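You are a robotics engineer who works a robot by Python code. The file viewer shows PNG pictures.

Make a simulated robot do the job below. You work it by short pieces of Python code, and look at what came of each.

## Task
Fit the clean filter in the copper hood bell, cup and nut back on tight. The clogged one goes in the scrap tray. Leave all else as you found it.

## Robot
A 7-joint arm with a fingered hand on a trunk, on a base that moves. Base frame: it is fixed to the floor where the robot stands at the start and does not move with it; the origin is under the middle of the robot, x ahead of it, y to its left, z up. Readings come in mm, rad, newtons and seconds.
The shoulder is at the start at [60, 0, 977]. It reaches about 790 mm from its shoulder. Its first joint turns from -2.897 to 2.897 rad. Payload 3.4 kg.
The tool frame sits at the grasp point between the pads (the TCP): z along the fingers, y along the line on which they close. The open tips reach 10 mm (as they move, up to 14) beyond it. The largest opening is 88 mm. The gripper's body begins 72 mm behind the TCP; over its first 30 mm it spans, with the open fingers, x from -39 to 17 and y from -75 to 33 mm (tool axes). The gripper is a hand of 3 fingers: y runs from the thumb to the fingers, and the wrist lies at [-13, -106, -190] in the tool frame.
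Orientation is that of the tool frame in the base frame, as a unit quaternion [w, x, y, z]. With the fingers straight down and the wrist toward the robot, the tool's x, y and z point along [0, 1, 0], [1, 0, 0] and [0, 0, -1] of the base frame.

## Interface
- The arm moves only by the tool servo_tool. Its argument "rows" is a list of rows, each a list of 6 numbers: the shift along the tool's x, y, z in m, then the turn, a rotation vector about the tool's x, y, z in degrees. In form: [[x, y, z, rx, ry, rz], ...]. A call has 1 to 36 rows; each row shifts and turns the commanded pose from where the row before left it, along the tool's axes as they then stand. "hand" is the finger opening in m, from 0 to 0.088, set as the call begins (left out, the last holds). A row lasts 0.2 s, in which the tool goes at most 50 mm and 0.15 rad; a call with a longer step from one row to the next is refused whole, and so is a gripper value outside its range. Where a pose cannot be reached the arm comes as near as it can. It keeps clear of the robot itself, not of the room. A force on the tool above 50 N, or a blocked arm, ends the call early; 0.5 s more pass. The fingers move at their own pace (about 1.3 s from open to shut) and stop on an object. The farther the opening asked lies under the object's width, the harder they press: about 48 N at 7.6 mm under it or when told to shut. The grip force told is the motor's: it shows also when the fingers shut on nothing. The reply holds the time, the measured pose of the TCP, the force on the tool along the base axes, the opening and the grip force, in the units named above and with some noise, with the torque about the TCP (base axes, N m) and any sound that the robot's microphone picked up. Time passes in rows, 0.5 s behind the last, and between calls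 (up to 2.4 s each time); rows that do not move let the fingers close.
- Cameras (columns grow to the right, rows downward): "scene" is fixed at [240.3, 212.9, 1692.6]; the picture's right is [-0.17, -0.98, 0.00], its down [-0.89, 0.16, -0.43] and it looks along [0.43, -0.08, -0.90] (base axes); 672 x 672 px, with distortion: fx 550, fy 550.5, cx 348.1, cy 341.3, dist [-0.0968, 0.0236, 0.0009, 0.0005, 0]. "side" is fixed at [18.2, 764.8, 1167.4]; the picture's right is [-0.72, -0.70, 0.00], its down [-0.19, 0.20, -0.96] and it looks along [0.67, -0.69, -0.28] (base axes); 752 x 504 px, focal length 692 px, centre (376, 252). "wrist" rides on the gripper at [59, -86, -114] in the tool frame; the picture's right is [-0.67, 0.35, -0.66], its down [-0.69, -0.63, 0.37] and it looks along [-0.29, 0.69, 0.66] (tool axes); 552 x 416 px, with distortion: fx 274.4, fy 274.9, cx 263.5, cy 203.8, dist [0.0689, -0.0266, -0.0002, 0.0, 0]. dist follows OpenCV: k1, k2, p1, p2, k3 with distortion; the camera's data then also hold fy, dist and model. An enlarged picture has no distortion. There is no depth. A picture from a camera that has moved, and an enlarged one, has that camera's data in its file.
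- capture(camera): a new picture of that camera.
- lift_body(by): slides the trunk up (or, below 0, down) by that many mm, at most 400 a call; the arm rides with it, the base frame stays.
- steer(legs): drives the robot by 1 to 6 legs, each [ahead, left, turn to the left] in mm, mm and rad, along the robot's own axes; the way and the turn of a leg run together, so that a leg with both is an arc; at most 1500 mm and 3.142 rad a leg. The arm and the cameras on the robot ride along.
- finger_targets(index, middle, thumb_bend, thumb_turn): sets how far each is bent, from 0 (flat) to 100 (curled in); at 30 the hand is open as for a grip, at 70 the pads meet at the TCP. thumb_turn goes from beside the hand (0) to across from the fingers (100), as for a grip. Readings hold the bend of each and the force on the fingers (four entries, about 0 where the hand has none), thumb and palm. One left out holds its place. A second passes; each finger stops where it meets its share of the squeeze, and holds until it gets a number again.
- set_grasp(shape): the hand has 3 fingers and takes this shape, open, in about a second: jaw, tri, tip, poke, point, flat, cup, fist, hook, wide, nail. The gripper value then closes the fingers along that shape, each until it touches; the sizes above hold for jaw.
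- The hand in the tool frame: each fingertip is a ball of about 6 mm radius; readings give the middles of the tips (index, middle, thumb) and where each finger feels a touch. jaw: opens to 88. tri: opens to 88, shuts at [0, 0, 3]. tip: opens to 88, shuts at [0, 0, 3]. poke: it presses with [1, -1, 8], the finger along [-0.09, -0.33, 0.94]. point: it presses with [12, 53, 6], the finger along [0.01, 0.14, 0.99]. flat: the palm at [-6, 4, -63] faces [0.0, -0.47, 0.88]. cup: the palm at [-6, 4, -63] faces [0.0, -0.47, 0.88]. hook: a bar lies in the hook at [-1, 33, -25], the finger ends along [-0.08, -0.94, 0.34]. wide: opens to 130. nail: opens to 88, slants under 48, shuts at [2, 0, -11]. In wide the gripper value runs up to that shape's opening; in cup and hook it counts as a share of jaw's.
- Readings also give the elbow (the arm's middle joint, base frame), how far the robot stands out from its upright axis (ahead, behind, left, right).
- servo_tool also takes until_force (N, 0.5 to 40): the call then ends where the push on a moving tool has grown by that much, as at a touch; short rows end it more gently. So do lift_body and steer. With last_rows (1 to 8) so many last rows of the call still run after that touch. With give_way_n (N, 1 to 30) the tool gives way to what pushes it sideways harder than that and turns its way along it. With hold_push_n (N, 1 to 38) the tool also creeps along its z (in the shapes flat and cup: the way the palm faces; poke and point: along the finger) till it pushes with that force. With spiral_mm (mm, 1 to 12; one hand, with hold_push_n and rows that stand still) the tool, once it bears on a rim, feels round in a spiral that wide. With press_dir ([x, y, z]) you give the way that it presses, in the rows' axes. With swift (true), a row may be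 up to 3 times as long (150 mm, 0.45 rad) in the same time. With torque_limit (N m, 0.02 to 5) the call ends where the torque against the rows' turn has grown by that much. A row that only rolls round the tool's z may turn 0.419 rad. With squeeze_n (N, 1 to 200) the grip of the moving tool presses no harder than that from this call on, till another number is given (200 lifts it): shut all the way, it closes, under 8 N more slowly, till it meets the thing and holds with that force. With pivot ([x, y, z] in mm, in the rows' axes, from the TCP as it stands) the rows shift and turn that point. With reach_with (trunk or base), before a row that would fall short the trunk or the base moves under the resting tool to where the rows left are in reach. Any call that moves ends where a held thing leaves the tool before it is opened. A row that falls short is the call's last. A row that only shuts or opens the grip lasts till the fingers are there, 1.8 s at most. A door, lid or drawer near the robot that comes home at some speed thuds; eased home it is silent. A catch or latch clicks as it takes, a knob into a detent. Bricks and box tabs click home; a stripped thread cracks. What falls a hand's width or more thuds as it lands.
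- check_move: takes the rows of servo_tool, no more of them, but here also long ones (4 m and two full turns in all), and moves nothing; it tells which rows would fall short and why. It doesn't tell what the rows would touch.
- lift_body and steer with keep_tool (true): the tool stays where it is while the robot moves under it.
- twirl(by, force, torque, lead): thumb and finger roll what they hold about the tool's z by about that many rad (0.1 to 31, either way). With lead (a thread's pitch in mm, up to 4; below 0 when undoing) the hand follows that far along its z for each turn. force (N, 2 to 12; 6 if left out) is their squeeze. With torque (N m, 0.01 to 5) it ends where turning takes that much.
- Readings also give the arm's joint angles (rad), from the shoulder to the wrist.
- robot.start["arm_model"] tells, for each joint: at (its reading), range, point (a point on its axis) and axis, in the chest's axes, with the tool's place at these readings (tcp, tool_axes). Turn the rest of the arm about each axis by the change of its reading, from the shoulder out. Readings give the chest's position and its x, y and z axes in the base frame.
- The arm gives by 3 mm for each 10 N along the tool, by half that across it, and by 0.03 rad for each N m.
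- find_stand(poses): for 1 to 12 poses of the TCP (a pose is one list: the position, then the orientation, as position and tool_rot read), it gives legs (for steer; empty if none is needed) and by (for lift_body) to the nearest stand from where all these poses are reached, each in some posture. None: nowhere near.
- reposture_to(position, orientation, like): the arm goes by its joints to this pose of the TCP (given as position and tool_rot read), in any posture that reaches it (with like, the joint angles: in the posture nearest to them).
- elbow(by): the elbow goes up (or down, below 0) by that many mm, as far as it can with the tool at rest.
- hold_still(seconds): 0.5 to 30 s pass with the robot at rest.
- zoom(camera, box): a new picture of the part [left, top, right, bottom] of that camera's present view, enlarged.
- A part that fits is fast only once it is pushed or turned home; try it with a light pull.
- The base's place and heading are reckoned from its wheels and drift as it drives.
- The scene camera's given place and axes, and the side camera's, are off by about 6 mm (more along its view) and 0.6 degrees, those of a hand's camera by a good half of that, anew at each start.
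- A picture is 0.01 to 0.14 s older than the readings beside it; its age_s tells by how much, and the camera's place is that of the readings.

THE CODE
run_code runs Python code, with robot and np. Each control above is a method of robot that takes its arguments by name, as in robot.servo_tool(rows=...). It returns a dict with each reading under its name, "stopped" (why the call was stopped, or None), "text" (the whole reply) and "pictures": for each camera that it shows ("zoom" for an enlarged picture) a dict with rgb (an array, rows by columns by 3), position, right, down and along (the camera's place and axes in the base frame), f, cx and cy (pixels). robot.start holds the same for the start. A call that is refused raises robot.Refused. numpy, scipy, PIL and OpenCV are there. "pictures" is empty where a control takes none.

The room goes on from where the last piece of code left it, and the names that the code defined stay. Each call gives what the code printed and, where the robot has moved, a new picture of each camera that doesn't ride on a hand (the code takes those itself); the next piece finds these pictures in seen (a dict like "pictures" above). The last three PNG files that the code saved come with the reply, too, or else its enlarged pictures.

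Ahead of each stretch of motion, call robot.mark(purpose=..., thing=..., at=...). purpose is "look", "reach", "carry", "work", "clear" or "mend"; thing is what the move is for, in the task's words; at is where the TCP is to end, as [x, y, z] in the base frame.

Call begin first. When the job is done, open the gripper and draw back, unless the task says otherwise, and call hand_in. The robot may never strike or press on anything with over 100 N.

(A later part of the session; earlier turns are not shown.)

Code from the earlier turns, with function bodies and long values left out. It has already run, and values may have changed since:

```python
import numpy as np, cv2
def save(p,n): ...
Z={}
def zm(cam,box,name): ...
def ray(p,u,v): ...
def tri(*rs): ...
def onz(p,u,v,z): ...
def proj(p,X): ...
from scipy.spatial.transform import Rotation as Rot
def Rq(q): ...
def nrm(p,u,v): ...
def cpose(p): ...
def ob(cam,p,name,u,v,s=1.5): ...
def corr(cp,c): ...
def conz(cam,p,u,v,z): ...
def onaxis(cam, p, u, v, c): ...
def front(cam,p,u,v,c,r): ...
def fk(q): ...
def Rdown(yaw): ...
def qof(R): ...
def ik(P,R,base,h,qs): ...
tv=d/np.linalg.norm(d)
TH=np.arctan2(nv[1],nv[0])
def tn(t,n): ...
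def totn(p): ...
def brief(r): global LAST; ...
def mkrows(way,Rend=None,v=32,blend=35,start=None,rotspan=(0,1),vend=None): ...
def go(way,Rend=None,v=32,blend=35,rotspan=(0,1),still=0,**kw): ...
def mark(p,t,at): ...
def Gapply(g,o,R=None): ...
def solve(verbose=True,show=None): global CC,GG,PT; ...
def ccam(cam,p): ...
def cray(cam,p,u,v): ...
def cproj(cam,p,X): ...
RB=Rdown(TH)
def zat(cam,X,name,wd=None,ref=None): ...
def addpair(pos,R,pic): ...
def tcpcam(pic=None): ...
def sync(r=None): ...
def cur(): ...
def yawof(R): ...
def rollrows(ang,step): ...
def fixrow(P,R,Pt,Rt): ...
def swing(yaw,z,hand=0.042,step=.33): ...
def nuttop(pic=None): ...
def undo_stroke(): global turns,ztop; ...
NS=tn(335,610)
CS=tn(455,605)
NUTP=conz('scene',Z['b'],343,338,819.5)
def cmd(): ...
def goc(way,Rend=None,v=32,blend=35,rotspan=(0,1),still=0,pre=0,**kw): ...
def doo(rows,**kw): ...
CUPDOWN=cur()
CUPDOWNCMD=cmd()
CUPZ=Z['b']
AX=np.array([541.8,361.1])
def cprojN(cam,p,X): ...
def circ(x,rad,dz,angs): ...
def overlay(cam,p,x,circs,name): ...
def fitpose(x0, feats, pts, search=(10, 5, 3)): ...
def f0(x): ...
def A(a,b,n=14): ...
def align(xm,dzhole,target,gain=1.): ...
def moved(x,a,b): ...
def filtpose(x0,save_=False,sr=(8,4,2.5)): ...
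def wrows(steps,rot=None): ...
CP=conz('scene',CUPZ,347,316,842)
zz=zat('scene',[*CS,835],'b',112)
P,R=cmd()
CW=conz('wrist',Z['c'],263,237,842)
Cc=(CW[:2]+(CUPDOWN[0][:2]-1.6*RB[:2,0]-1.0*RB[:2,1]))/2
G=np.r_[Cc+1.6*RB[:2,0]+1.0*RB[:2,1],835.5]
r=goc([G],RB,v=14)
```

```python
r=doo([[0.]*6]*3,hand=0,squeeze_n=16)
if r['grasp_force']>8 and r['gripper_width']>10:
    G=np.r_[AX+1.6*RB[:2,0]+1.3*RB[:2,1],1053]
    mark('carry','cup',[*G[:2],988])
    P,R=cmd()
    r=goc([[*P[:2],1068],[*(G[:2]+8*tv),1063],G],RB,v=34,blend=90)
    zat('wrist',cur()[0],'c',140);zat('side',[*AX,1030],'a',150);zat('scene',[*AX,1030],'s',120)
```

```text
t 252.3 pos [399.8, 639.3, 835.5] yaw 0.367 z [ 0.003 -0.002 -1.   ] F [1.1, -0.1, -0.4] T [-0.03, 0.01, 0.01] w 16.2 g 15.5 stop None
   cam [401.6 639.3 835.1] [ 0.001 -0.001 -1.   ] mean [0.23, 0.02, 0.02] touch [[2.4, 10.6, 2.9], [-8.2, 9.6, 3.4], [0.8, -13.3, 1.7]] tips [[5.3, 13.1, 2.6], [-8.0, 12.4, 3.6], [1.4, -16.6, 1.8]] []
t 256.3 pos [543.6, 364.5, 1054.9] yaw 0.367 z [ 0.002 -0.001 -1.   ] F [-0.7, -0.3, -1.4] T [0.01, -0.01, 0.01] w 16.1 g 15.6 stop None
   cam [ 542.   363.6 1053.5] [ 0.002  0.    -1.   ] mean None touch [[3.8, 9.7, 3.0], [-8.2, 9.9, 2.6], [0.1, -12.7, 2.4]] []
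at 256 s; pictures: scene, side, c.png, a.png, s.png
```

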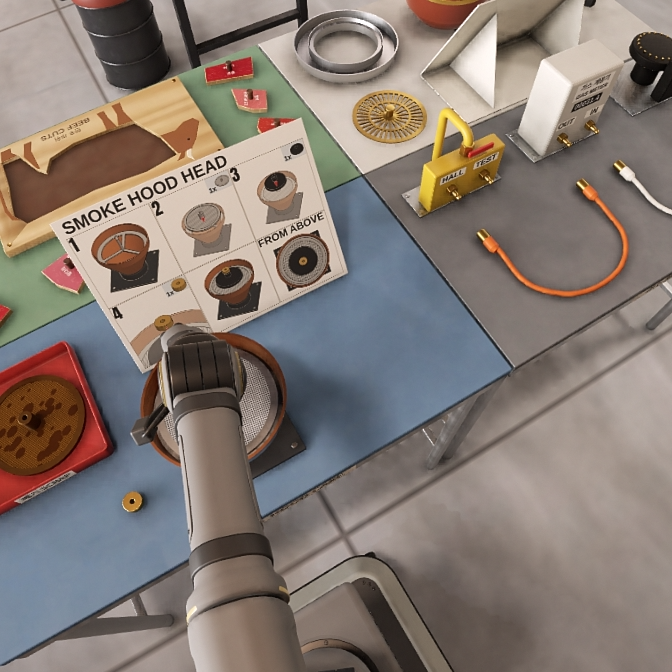

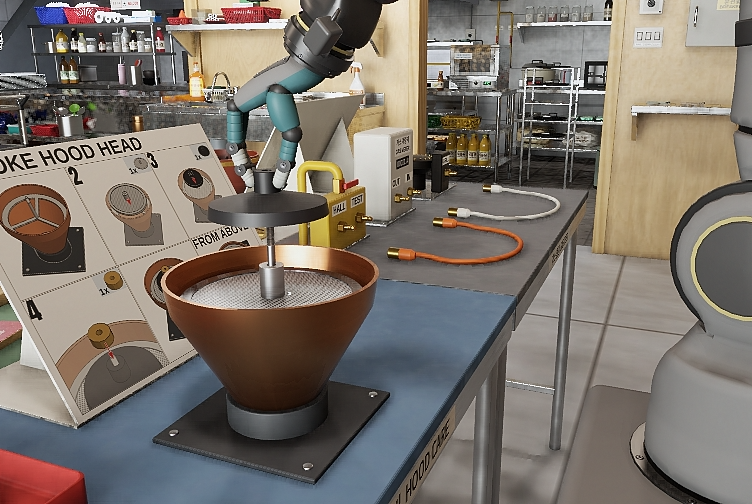

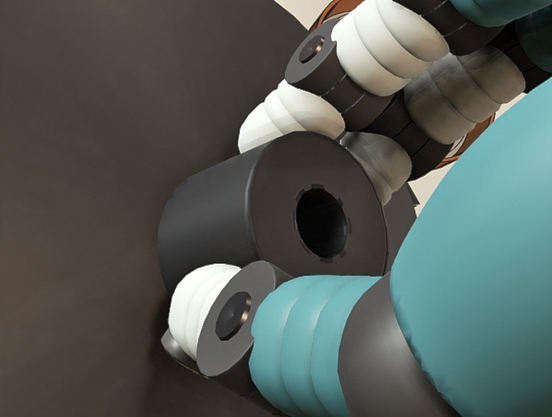

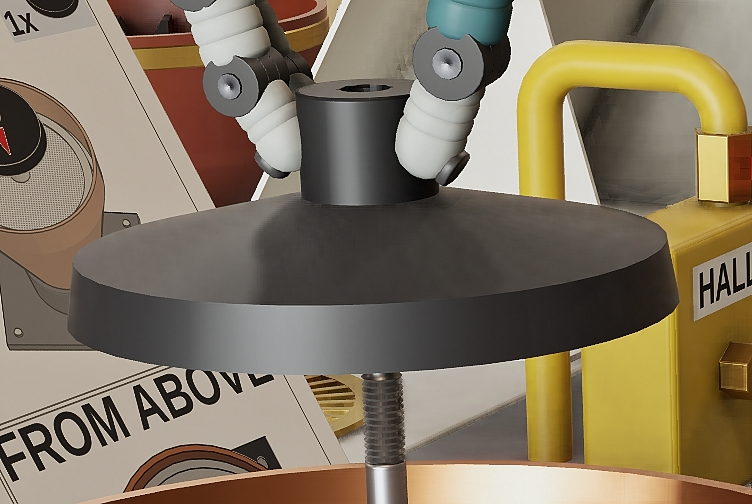

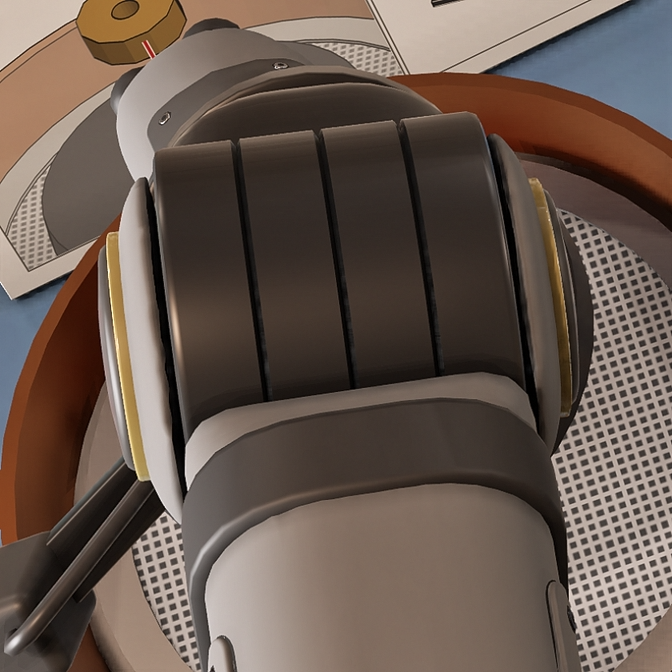

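```python
top,e=tri(cray('side',Z['a'],365,88),cray('wrist',Z['c'],321,223));print(top,e)
def cuppose(x0,sr=(8,4,2.5),pts=[]):
    c=x0[:3]-[0,0,30]
    sd=zat('side',c,'a',150);sc=zat('scene',c,'s',120)
    feats=[('side',sd,58,-42.7,A(62,215,30)),('side',sd,56.1,-29.3,A(50,230,20)),('side',sd,57,-36,A(45,50,3)),('side',sd,57,-36,A(228,233,3)),('scene',sc,58,-42.7,A(-120,-85,10))]
    x,m=fitpose(x0,feats,pts,sr)
    CC_=[(58,-42.7),(56.1,-29.3),(13.1,0),(13.1,-20.3)]
    overlay('side',sd,x,CC_,'o1.png');overlay('scene',sc,x,CC_,'o2.png');return x,m
xc,m=cuppose(np.r_[top,-.005,0],pts=[('side',Z['a'],0,365,88,1.)]);print(xc.round(3),m,circ(xc,0,-25.7,np.zeros(1)))
```

```text
[ 541.3  361.4 1061.8] [0.85, 0.85]
[ 5.439490e+02  3.605970e+02  1.062055e+03 -1.200000e-02  5.000000e-03] 1.3231207215132177 [[ 543.81930895  360.27625951 1036.357106  ]]
at 256 s; pictures: s.png, o1.png, o2.png
```

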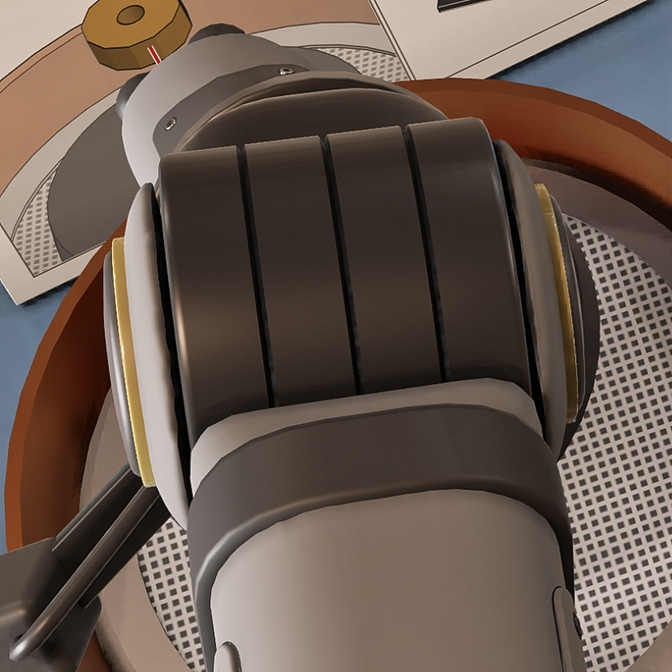

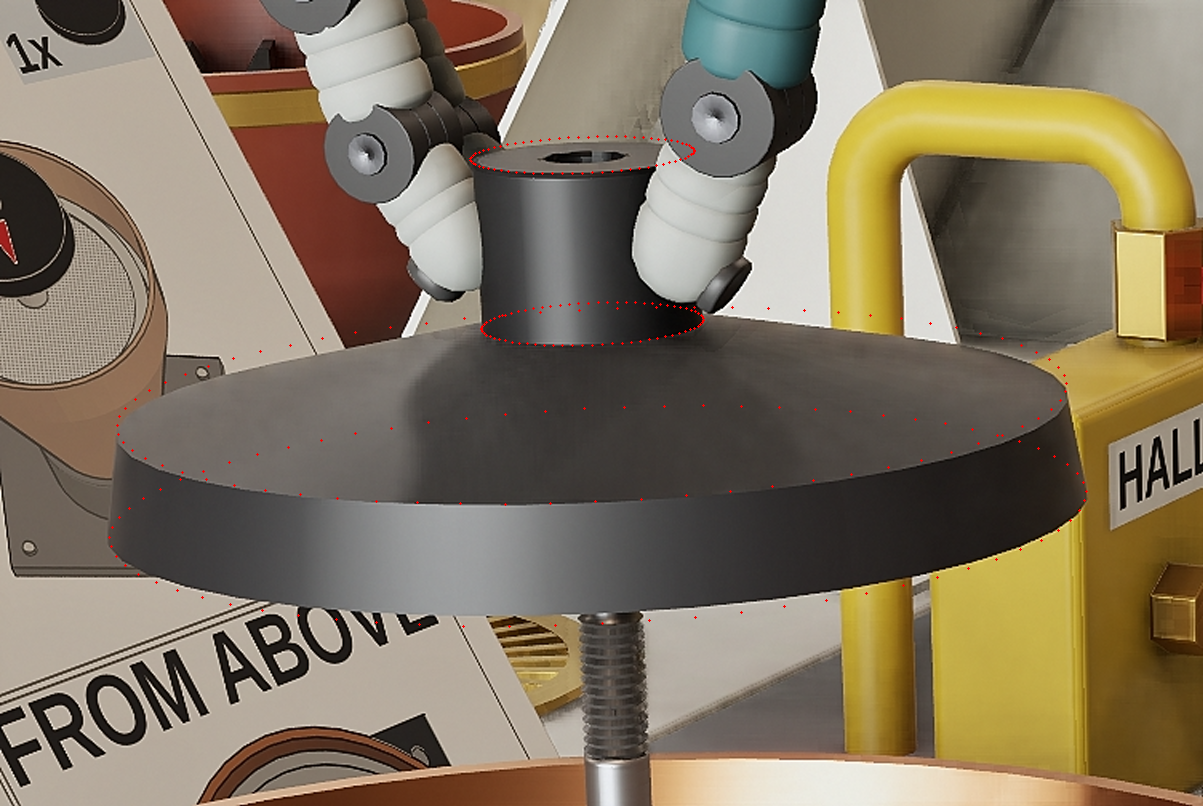

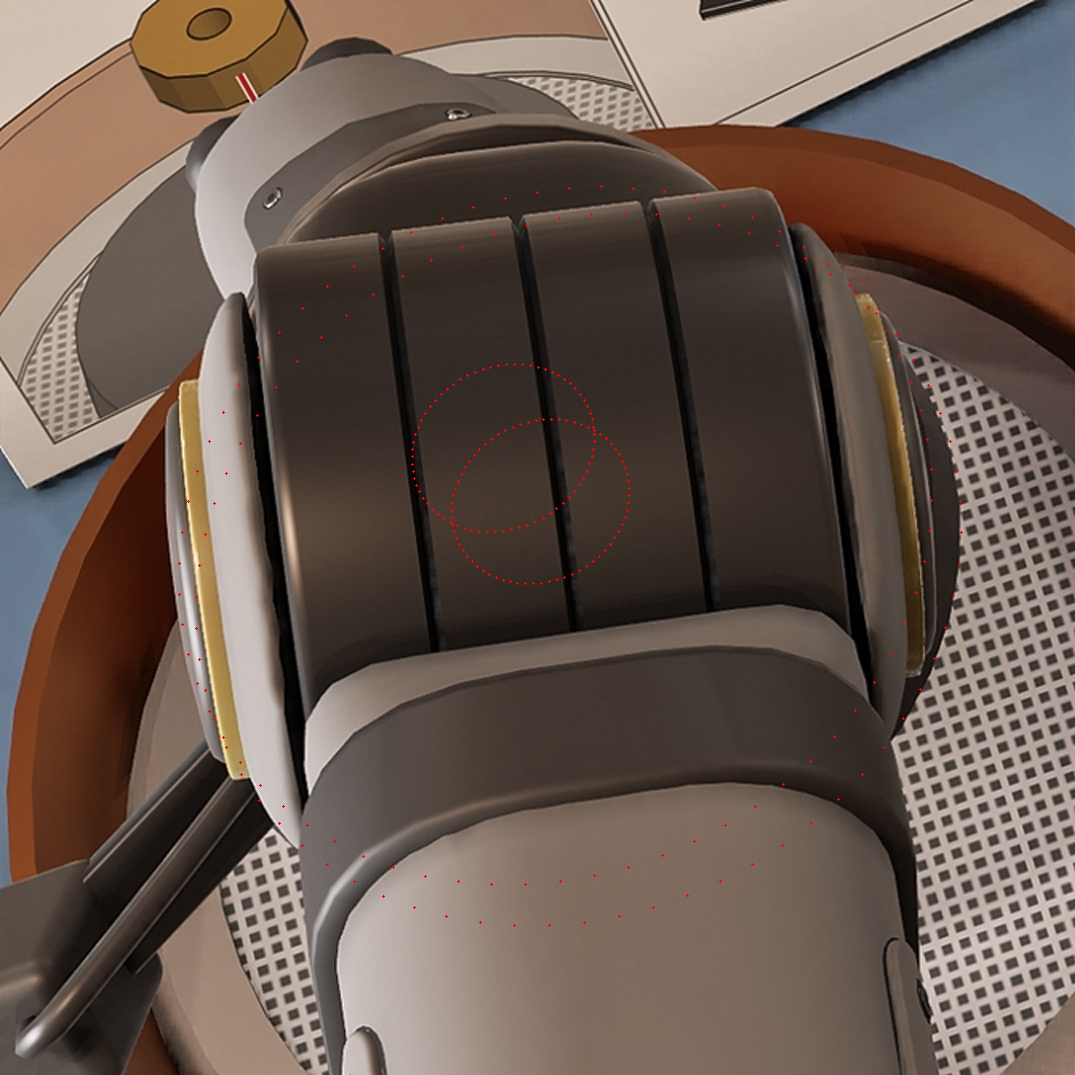

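```python
def cuppose(x0,sr=(8,4,2.5),pts=[]):
    c=x0[:3]-[0,0,30]
    sd=zat('side',c,'a',150);sc=zat('scene',c,'s',120)
    feats=[('side',sd,58,-41.4,A(62,215,30)),('side',sd,56,-29.3,A(50,230,20)),('side',sd,57,-35.4,A(45,50,3)),('side',sd,57,-35.4,A(228,233,3)),('scene',sc,58,-41.4,A(-120,-85,10))]
    x,m=fitpose(x0,feats,pts,sr)
    CC_=[(58,-41.4),(56,-29.3),(13.1,0),(13.1,-20.3)]
    overlay('side',sd,x,CC_,'o1.png');return x,m
xc,m=cuppose(np.r_[543,361,1061.8,-.01,0],pts=[('side',sd0:=Z['a'],0,365,98,3.)]);hole=circ(xc,0,-25.7,np.zeros(1))[0];print(xc.round(3),m,hole)
print(cmd()[0])
```

```text
[5.441570e+02 3.602020e+02 1.060858e+03 1.000000e-03 1.600000e-02] 0.3192774238377465 [ 543.75043913  360.23553995 1035.16172223]
[ 542.76002863  363.42265104 1053.05431288]
at 256 s; pictures: scene, side, a.png, s.png, o1.png
```

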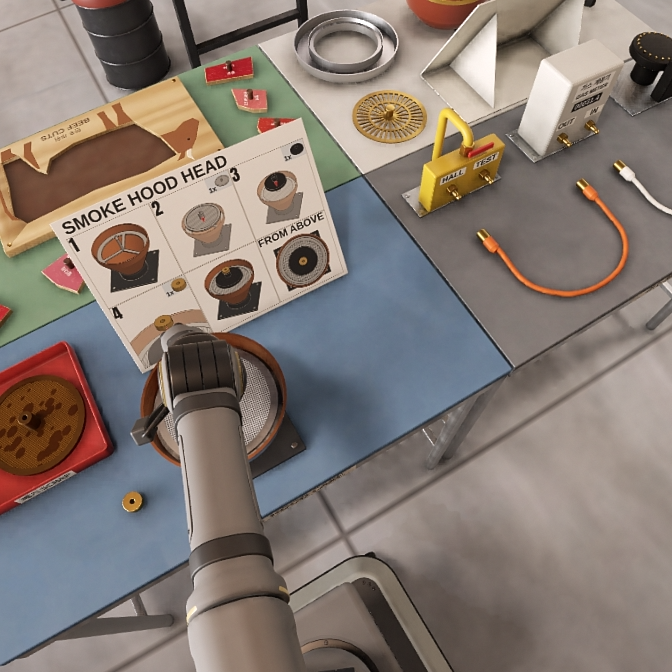

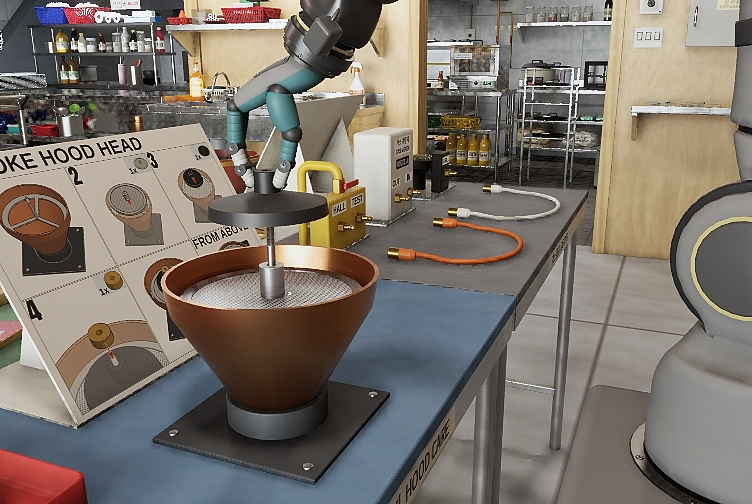

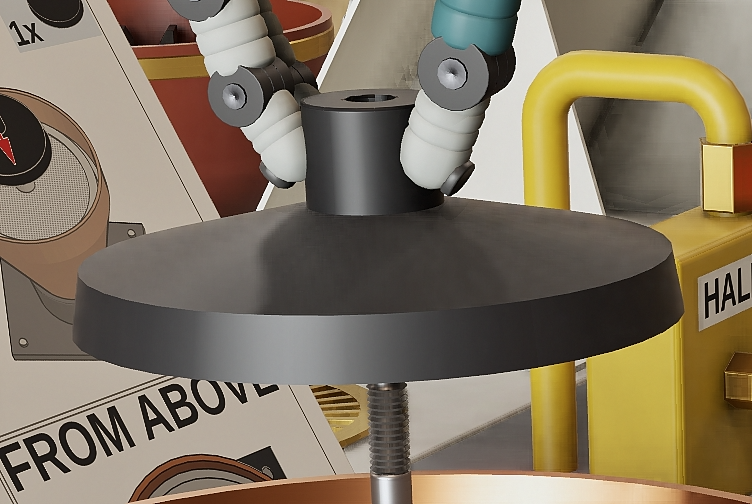

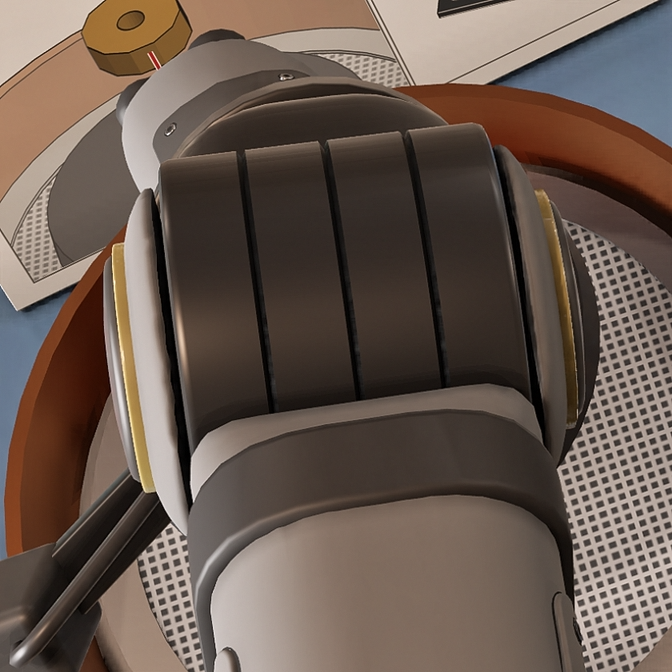

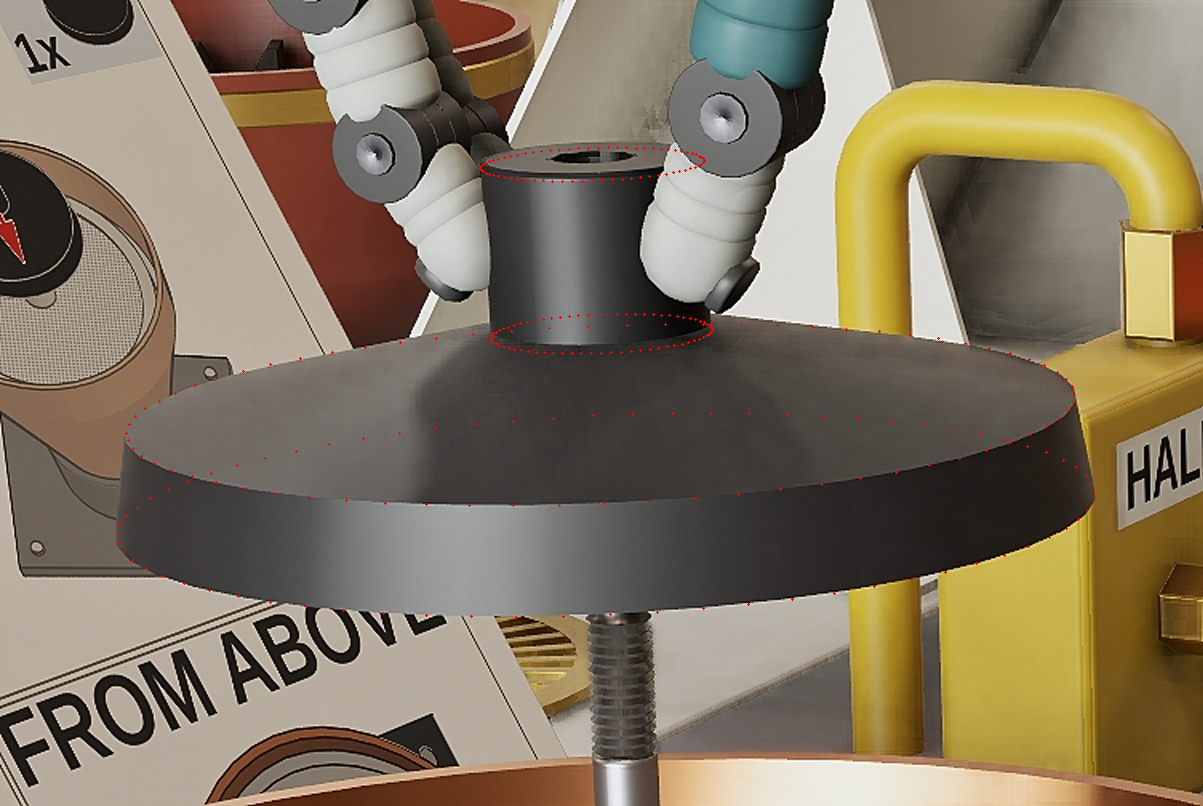

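```python
mark('work','cup',[541.3,363.5,987])
r=doo(wrows([[-1.5,.2,-4]]+[[0,0,-5]]*3+[[0,0,-3]]*4+[[0,0,-5]]*6+[[0,0,-2]]*6,rot=[0,-.006,0]),until_force=5)
zat('side',[*AX,995],'a',130);zat('wrist',[*AX,990],'c',140)
```

```text
t 260.8 pos [541.8, 364.5, 988.3] yaw 0.368 z [ 0.012 -0.001 -1.   ] F [0.2, 1.9, 1.1] T [0.02, 0.02, -0.01] w 15.3 g 16.0 stop stopped in row 20: the force on the tool changed by as much as was asked; the commanded pose now lies on the row's line, as far along as the tool got
   cam [541.9 364.8 988.1] [ 0.011 -0.001 -1.   ] mean None touch [[3.6, 8.7, 2.9], [-7.7, 8.3, 3.2], [-0.8, -12.8, 2.2]] tips [[5.2, 11.9, 2.6], [-8.8, 12.0, 2.8], [1.7, -16.9, 1.5]] []
at 261 s; pictures: scene, side, a.png, c.png
```

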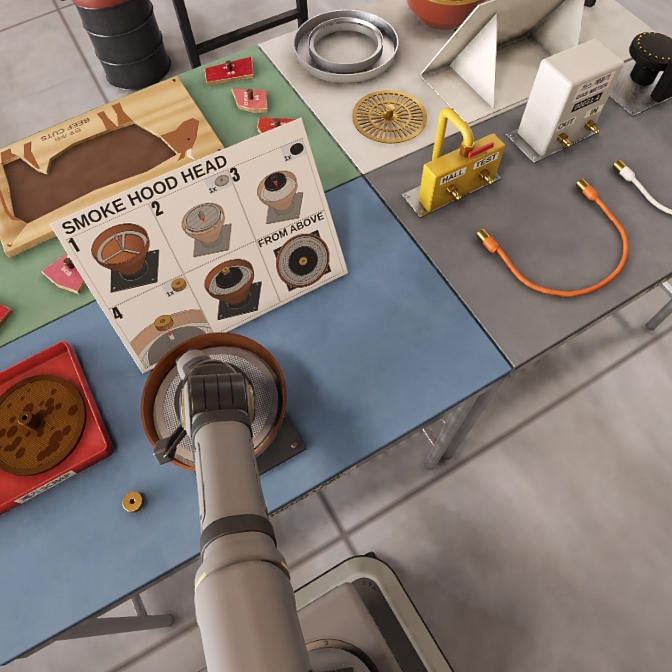

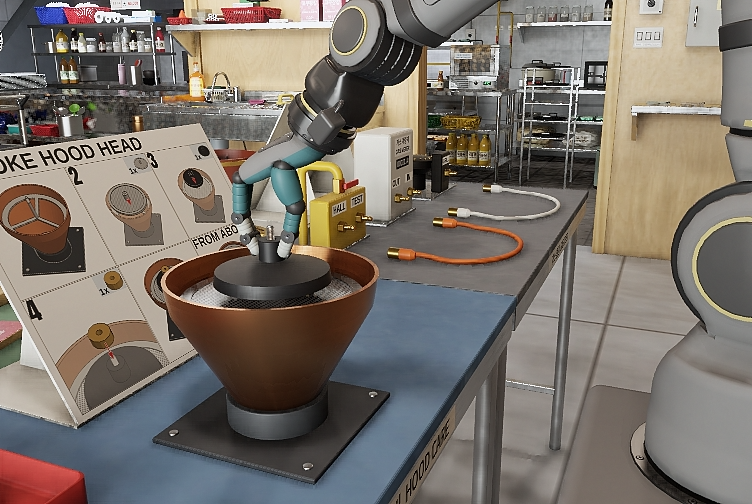

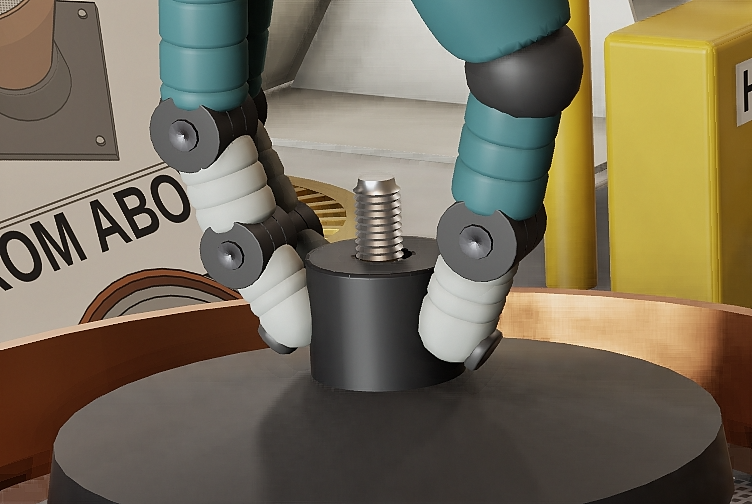

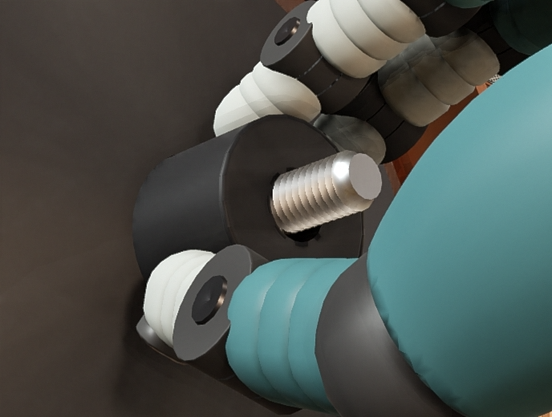

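```python
zz=zat('scene',[*NS,815],'b',112)
NP=np.array([443.8,531.5,819.5]);print(cproj('scene',zz,NUTP))
G=np.r_[NP[:2]+1.6*RB[:2,0]+1.0*RB[:2,1],816.5]
mark('reach','nut',G)
P,R=cmd()
r=goc([[*P[:2],1052],[*G[:2],1040],[*G[:2],845]],RB,v=36,blend=42,rotspan=(.1,.6),pre=1,hand=0.050)
zat('wrist',NP,'c',160);print(cproj('wrist',Z['c'],NP));zm('scene',[125,320,315,510],'a')
```

```text
[343.59732676 339.04494094]
t 265.4 pos [444.3, 533.5, 847.4] yaw 0.365 z [-0.002 -0.003 -1.   ] F [0.2, -0.1, 0.1] T [0.03, 0.02, 0.02] w 50.3 g 0.1 stop None
   cam [445.  533.4 847.5] [-0.001 -0.004 -1.   ] mean None touch None []
[277.65018448 213.56957271]
at 265 s; pictures: scene, side, b.png, c.png, a.png
```

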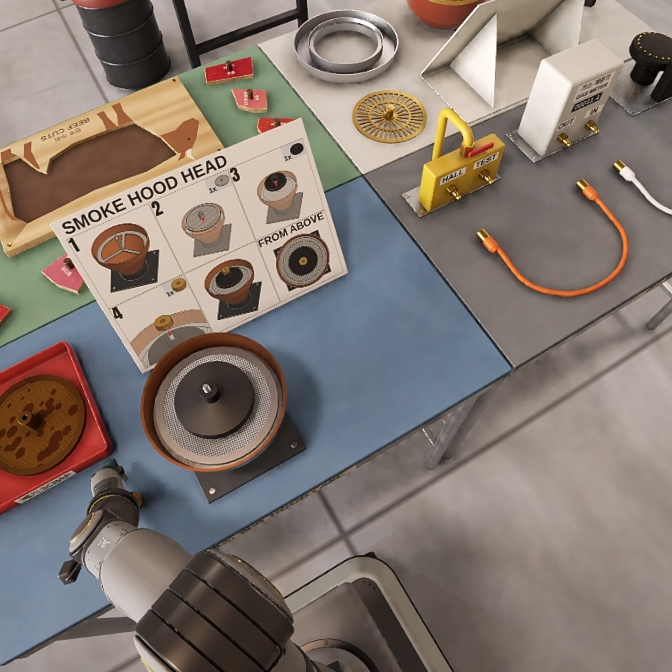

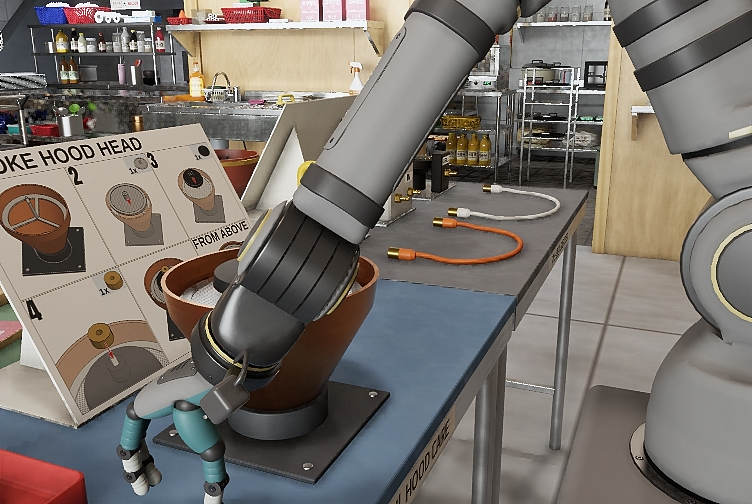

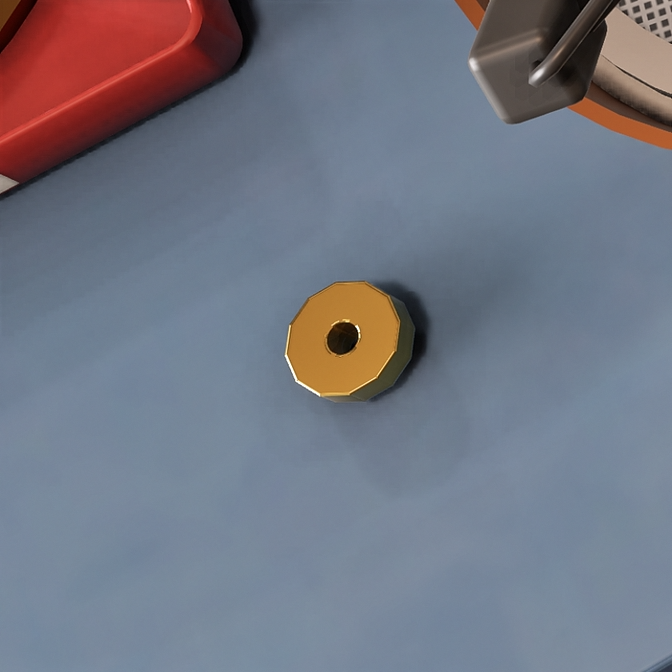

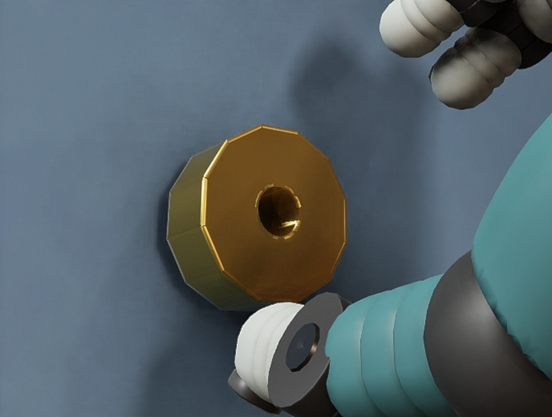

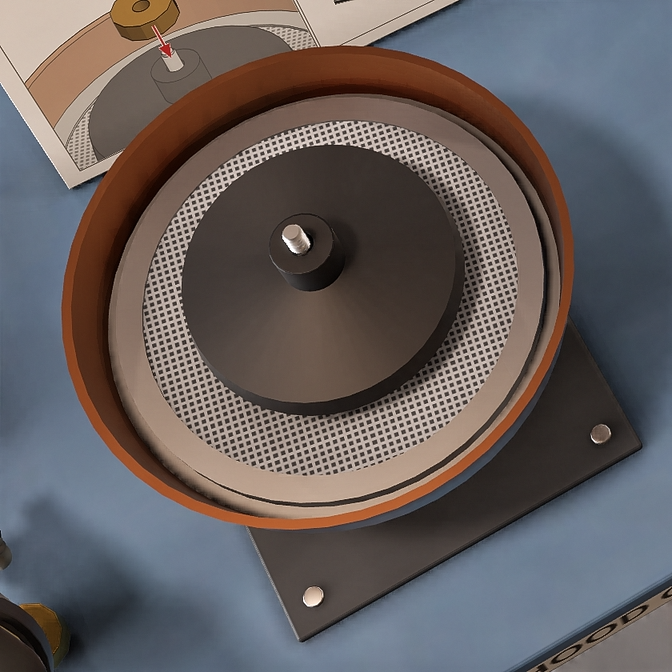

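```python
NW=conz('wrist',Z['c'],279,211,819.5);print(NW)
G=np.r_[(NW[:2]+NP[:2])/2+1.6*RB[:2,0]+1.0*RB[:2,1],816.5]
mark('reach','nut',G)
r=goc([G],RB,v=14)
r=doo([[0.]*6]*3,hand=0,squeeze_n=12)
zat('wrist',cur()[0],'d',140)
RN=Rdown(TH+np.pi/2)
if r['grasp_force']>6 and r['gripper_width']>15:
    G=np.r_[AX+1.6*RN[:2,0]+1.5*RN[:2,1],1032]
    mark('carry','nut',[*G[:2],1015])
    P,R=cmd()
    r=goc([[*P[:2],1046],[*(G[:2]+8*tv),1043],G],RN,v=30,blend=60,rotspan=(.36,.97))
    zat('wrist',cur()[0],'c',140);zm('side',[205,185,335,272],'a');zat('scene',[*AX,1025],'s',90)
```

```text
[444.3 531.7 819.5]
t 266.9 pos [444.0, 533.2, 815.7] yaw 0.365 z [-0.001  0.006 -1.   ] F [-0.2, 0.2, 0.4] T [0.03, 0.04, 0.02] w 50.3 g 0.0 stop None
   cam [444.4 533.5 816.8] [-0.001  0.005 -1.   ] mean None touch None []
t 268.7 pos [443.9, 533.2, 815.5] yaw 0.365 z [-0.001  0.006 -1.   ] F [-0.1, -0.1, 0.0] T [-0.05, 0.01, -0.03] w 22.8 g 8.5 stop None
   cam [444.3 533.4 816.4] [-0.001  0.005 -1.   ] mean [0.1, 0.22, -0.03] touch [[3.8, 13.5, 4.0], [-8.9, 11.5, 3.2], [0.3, -15.8, 1.9]] tips [[6.0, 15.9, 3.6], [-8.6, 16.4, 3.2], [0.3, -20.4, 2.2]] []
t 275.3 pos [540.7, 363.4, 1031.3] yaw 1.945 z [-0.003  0.004 -1.   ] F [-0.2, 0.3, -1.9] T [0.04, -0.01, -0.02] w 22.1 g 12.2 stop None
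   cam [ 539.4  363.  1030.4] [-0.004  0.004 -1.   ] mean None touch [[2.8, 13.2, 2.9], [-9.8, 11.3, 4.2], [-1.2, -15.5, 2.6]] []
at 275 s; pictures: scene, side, c.png, a.png, s.png
```

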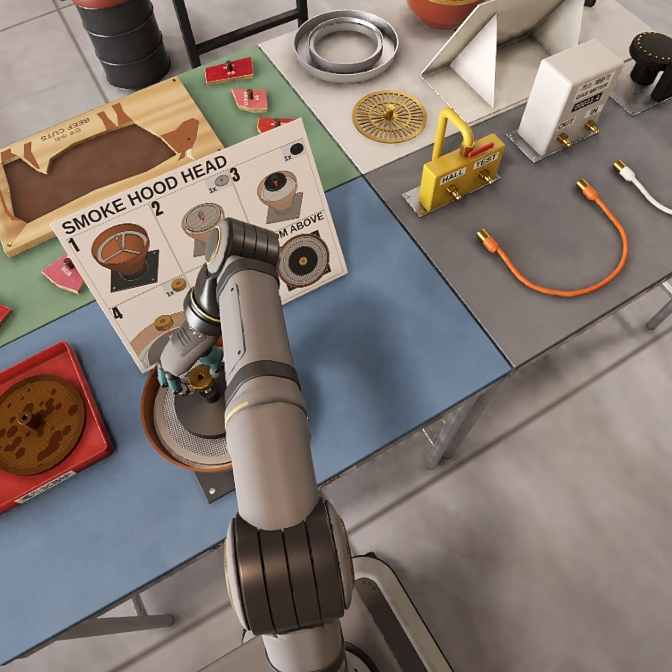

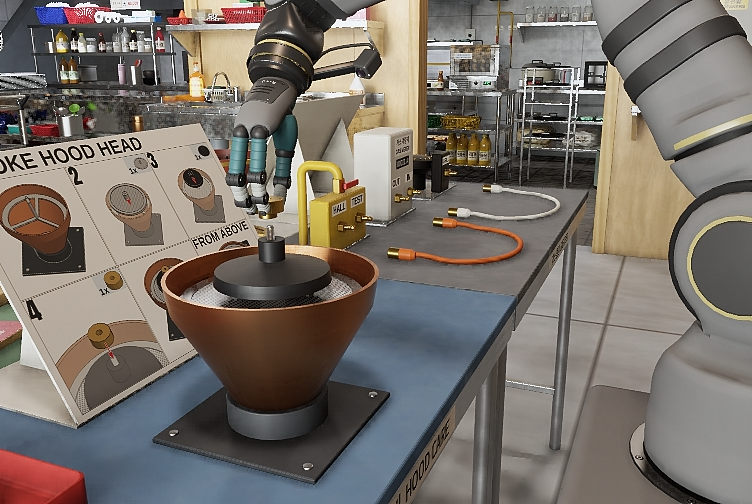

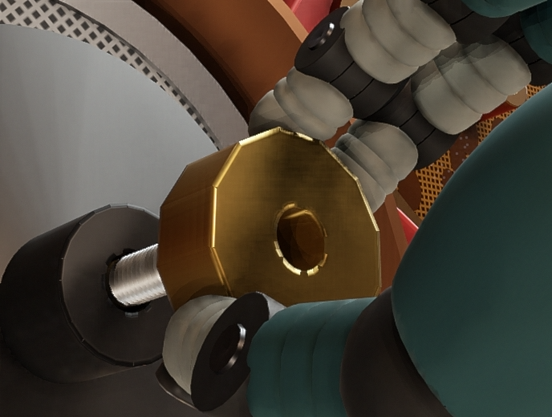

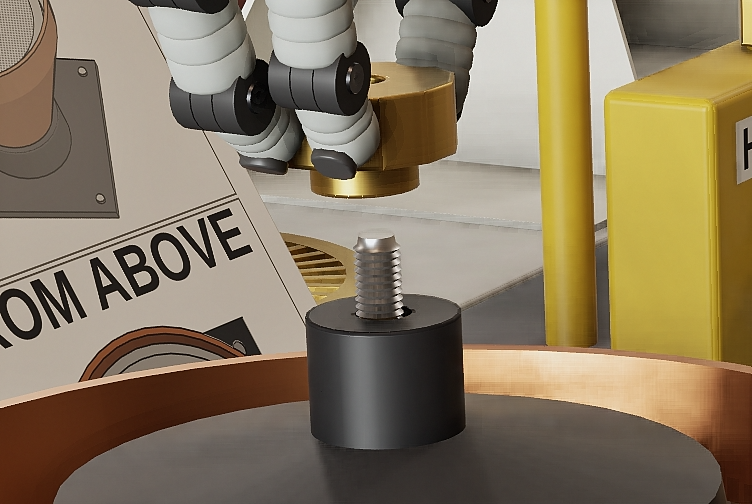

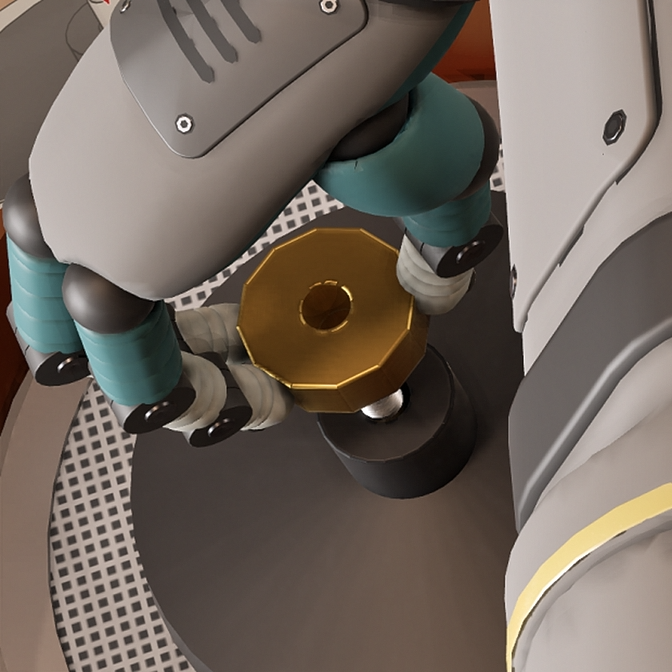

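```python
print(tri(cray('scene',Z['s'],326,304),cray('side',Z['a'],360.5,79)), tri(cray('scene',Z['s'],326,304),cray('wrist',Z['c'],301,238)))
print(onaxis('side',Z['a'],364.5,185,AX),cproj('side',Z['a'],[541.9,361.2,1016]),cproj('side',Z['a'],[541.9,361.2,1007.8]),cmd()[0])
NC=[(16,0),(16,-12),(9,-18.3),(4.4,0)]
top=tri(cray('scene',Z['s'],326,304),cray('side',Z['a'],360.5,79))[0]
xn=np.r_[top,0,0]
overlay('side',Z['a'],xn,NC,'o1.png');overlay('scene',Z['s'],xn,NC,'o2.png');overlay('wrist',Z['c'],xn,NC,'o3.png')
```

```text
(array([ 544.5,  361.1, 1034.5]), [0.17, 0.17]) (array([ 543.6,  360.9, 1035. ]), [0.76, 0.76])
(1.6, 1016.9) [373.83369472 189.71341693] [376.03454604 237.5068039 ] [ 540.39896543  363.36962079 1031.15792889]
at 275 s; pictures: scene, side, o1.png, o2.png, o3.png
```

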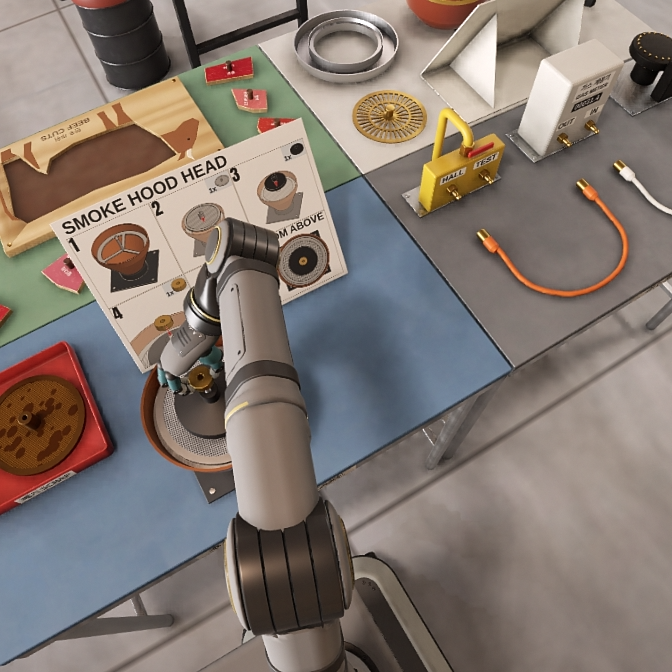

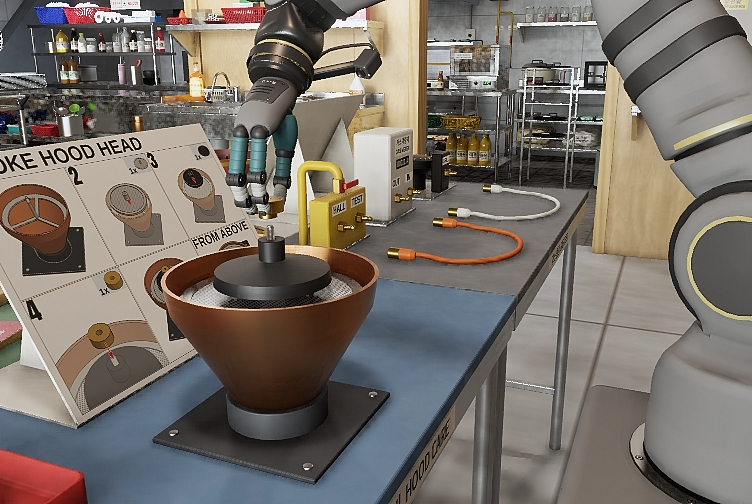

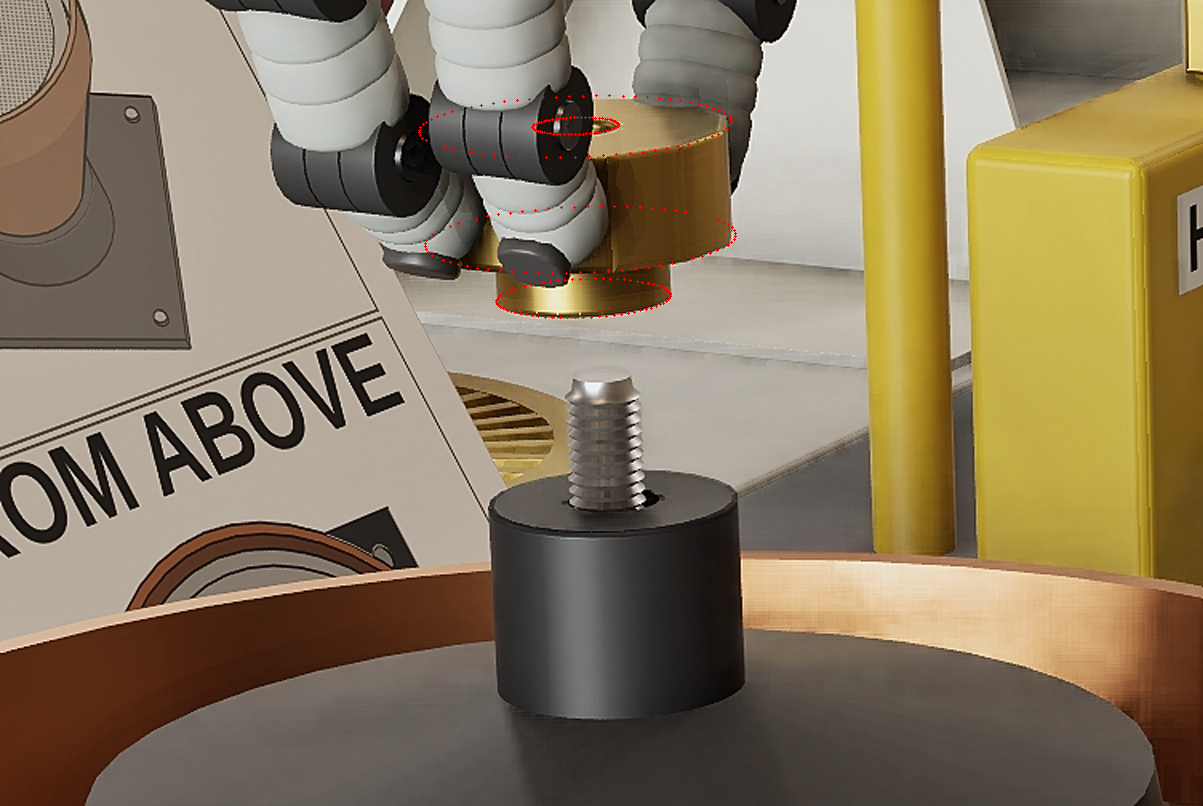

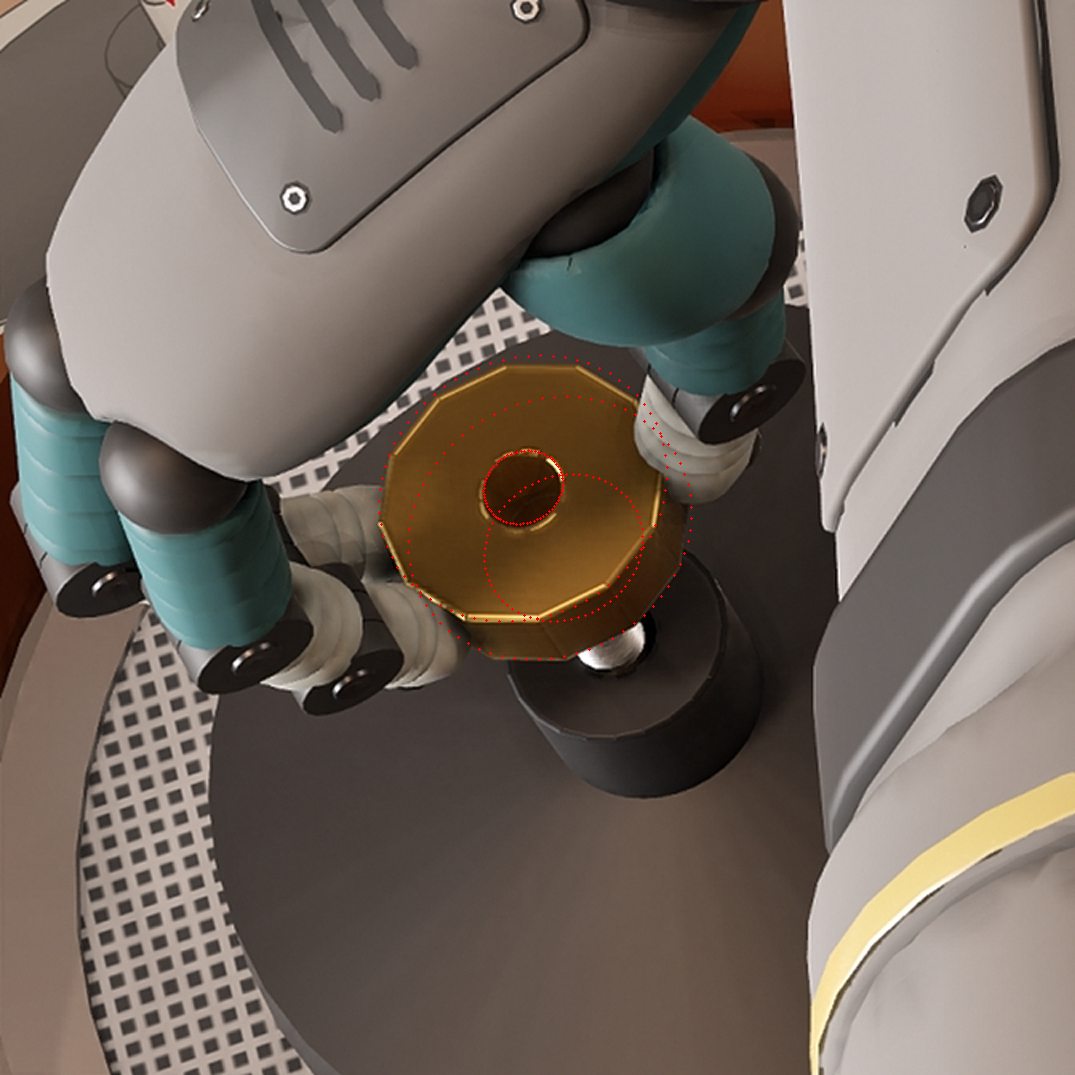

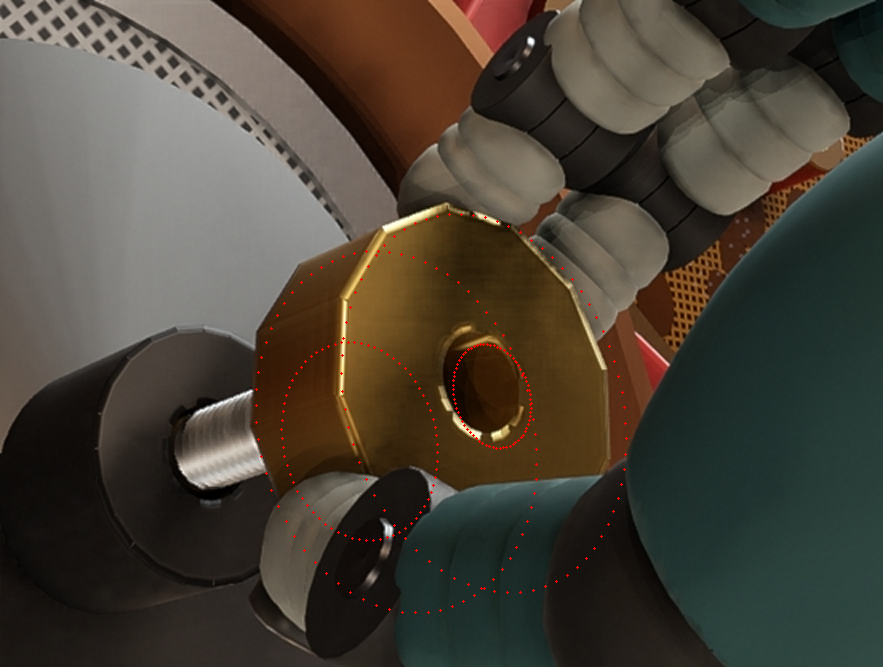

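```python
mark('work','nut',[538.5,363.4,1015])
r=doo(wrows([[-1.5,.05,-2.5],[-.9,.05,-3]]))
zm('side',[205,185,335,272],'a');zat('scene',[*AX,1025],'s',90)
xn=np.r_[541.9,361.2,1029,0,0]
overlay('side',Z['a'],xn,NC,'o1.png');overlay('scene',Z['s'],xn,NC,'o2.png')
```

```text
t 276.2 pos [537.9, 362.7, 1026.7] yaw 1.943 z [-0.003  0.004 -1.   ] F [0.2, 0.5, -1.1] T [0.0, 0.01, 0.0] w 22.0 g 12.0 stop None
   cam [ 537.3  361.7 1027.2] [-0.003  0.003 -1.   ] mean None touch [[2.4, 13.0, 3.7], [-8.7, 12.0, 3.5], [-1.5, -15.6, 2.7]] tips [[5.7, 15.5, 3.1], [-9.4, 16.1, 4.2], [0.3, -20.4, 2.2]] []
at 276 s; pictures: scene, side, s.png, o1.png, o2.png
```

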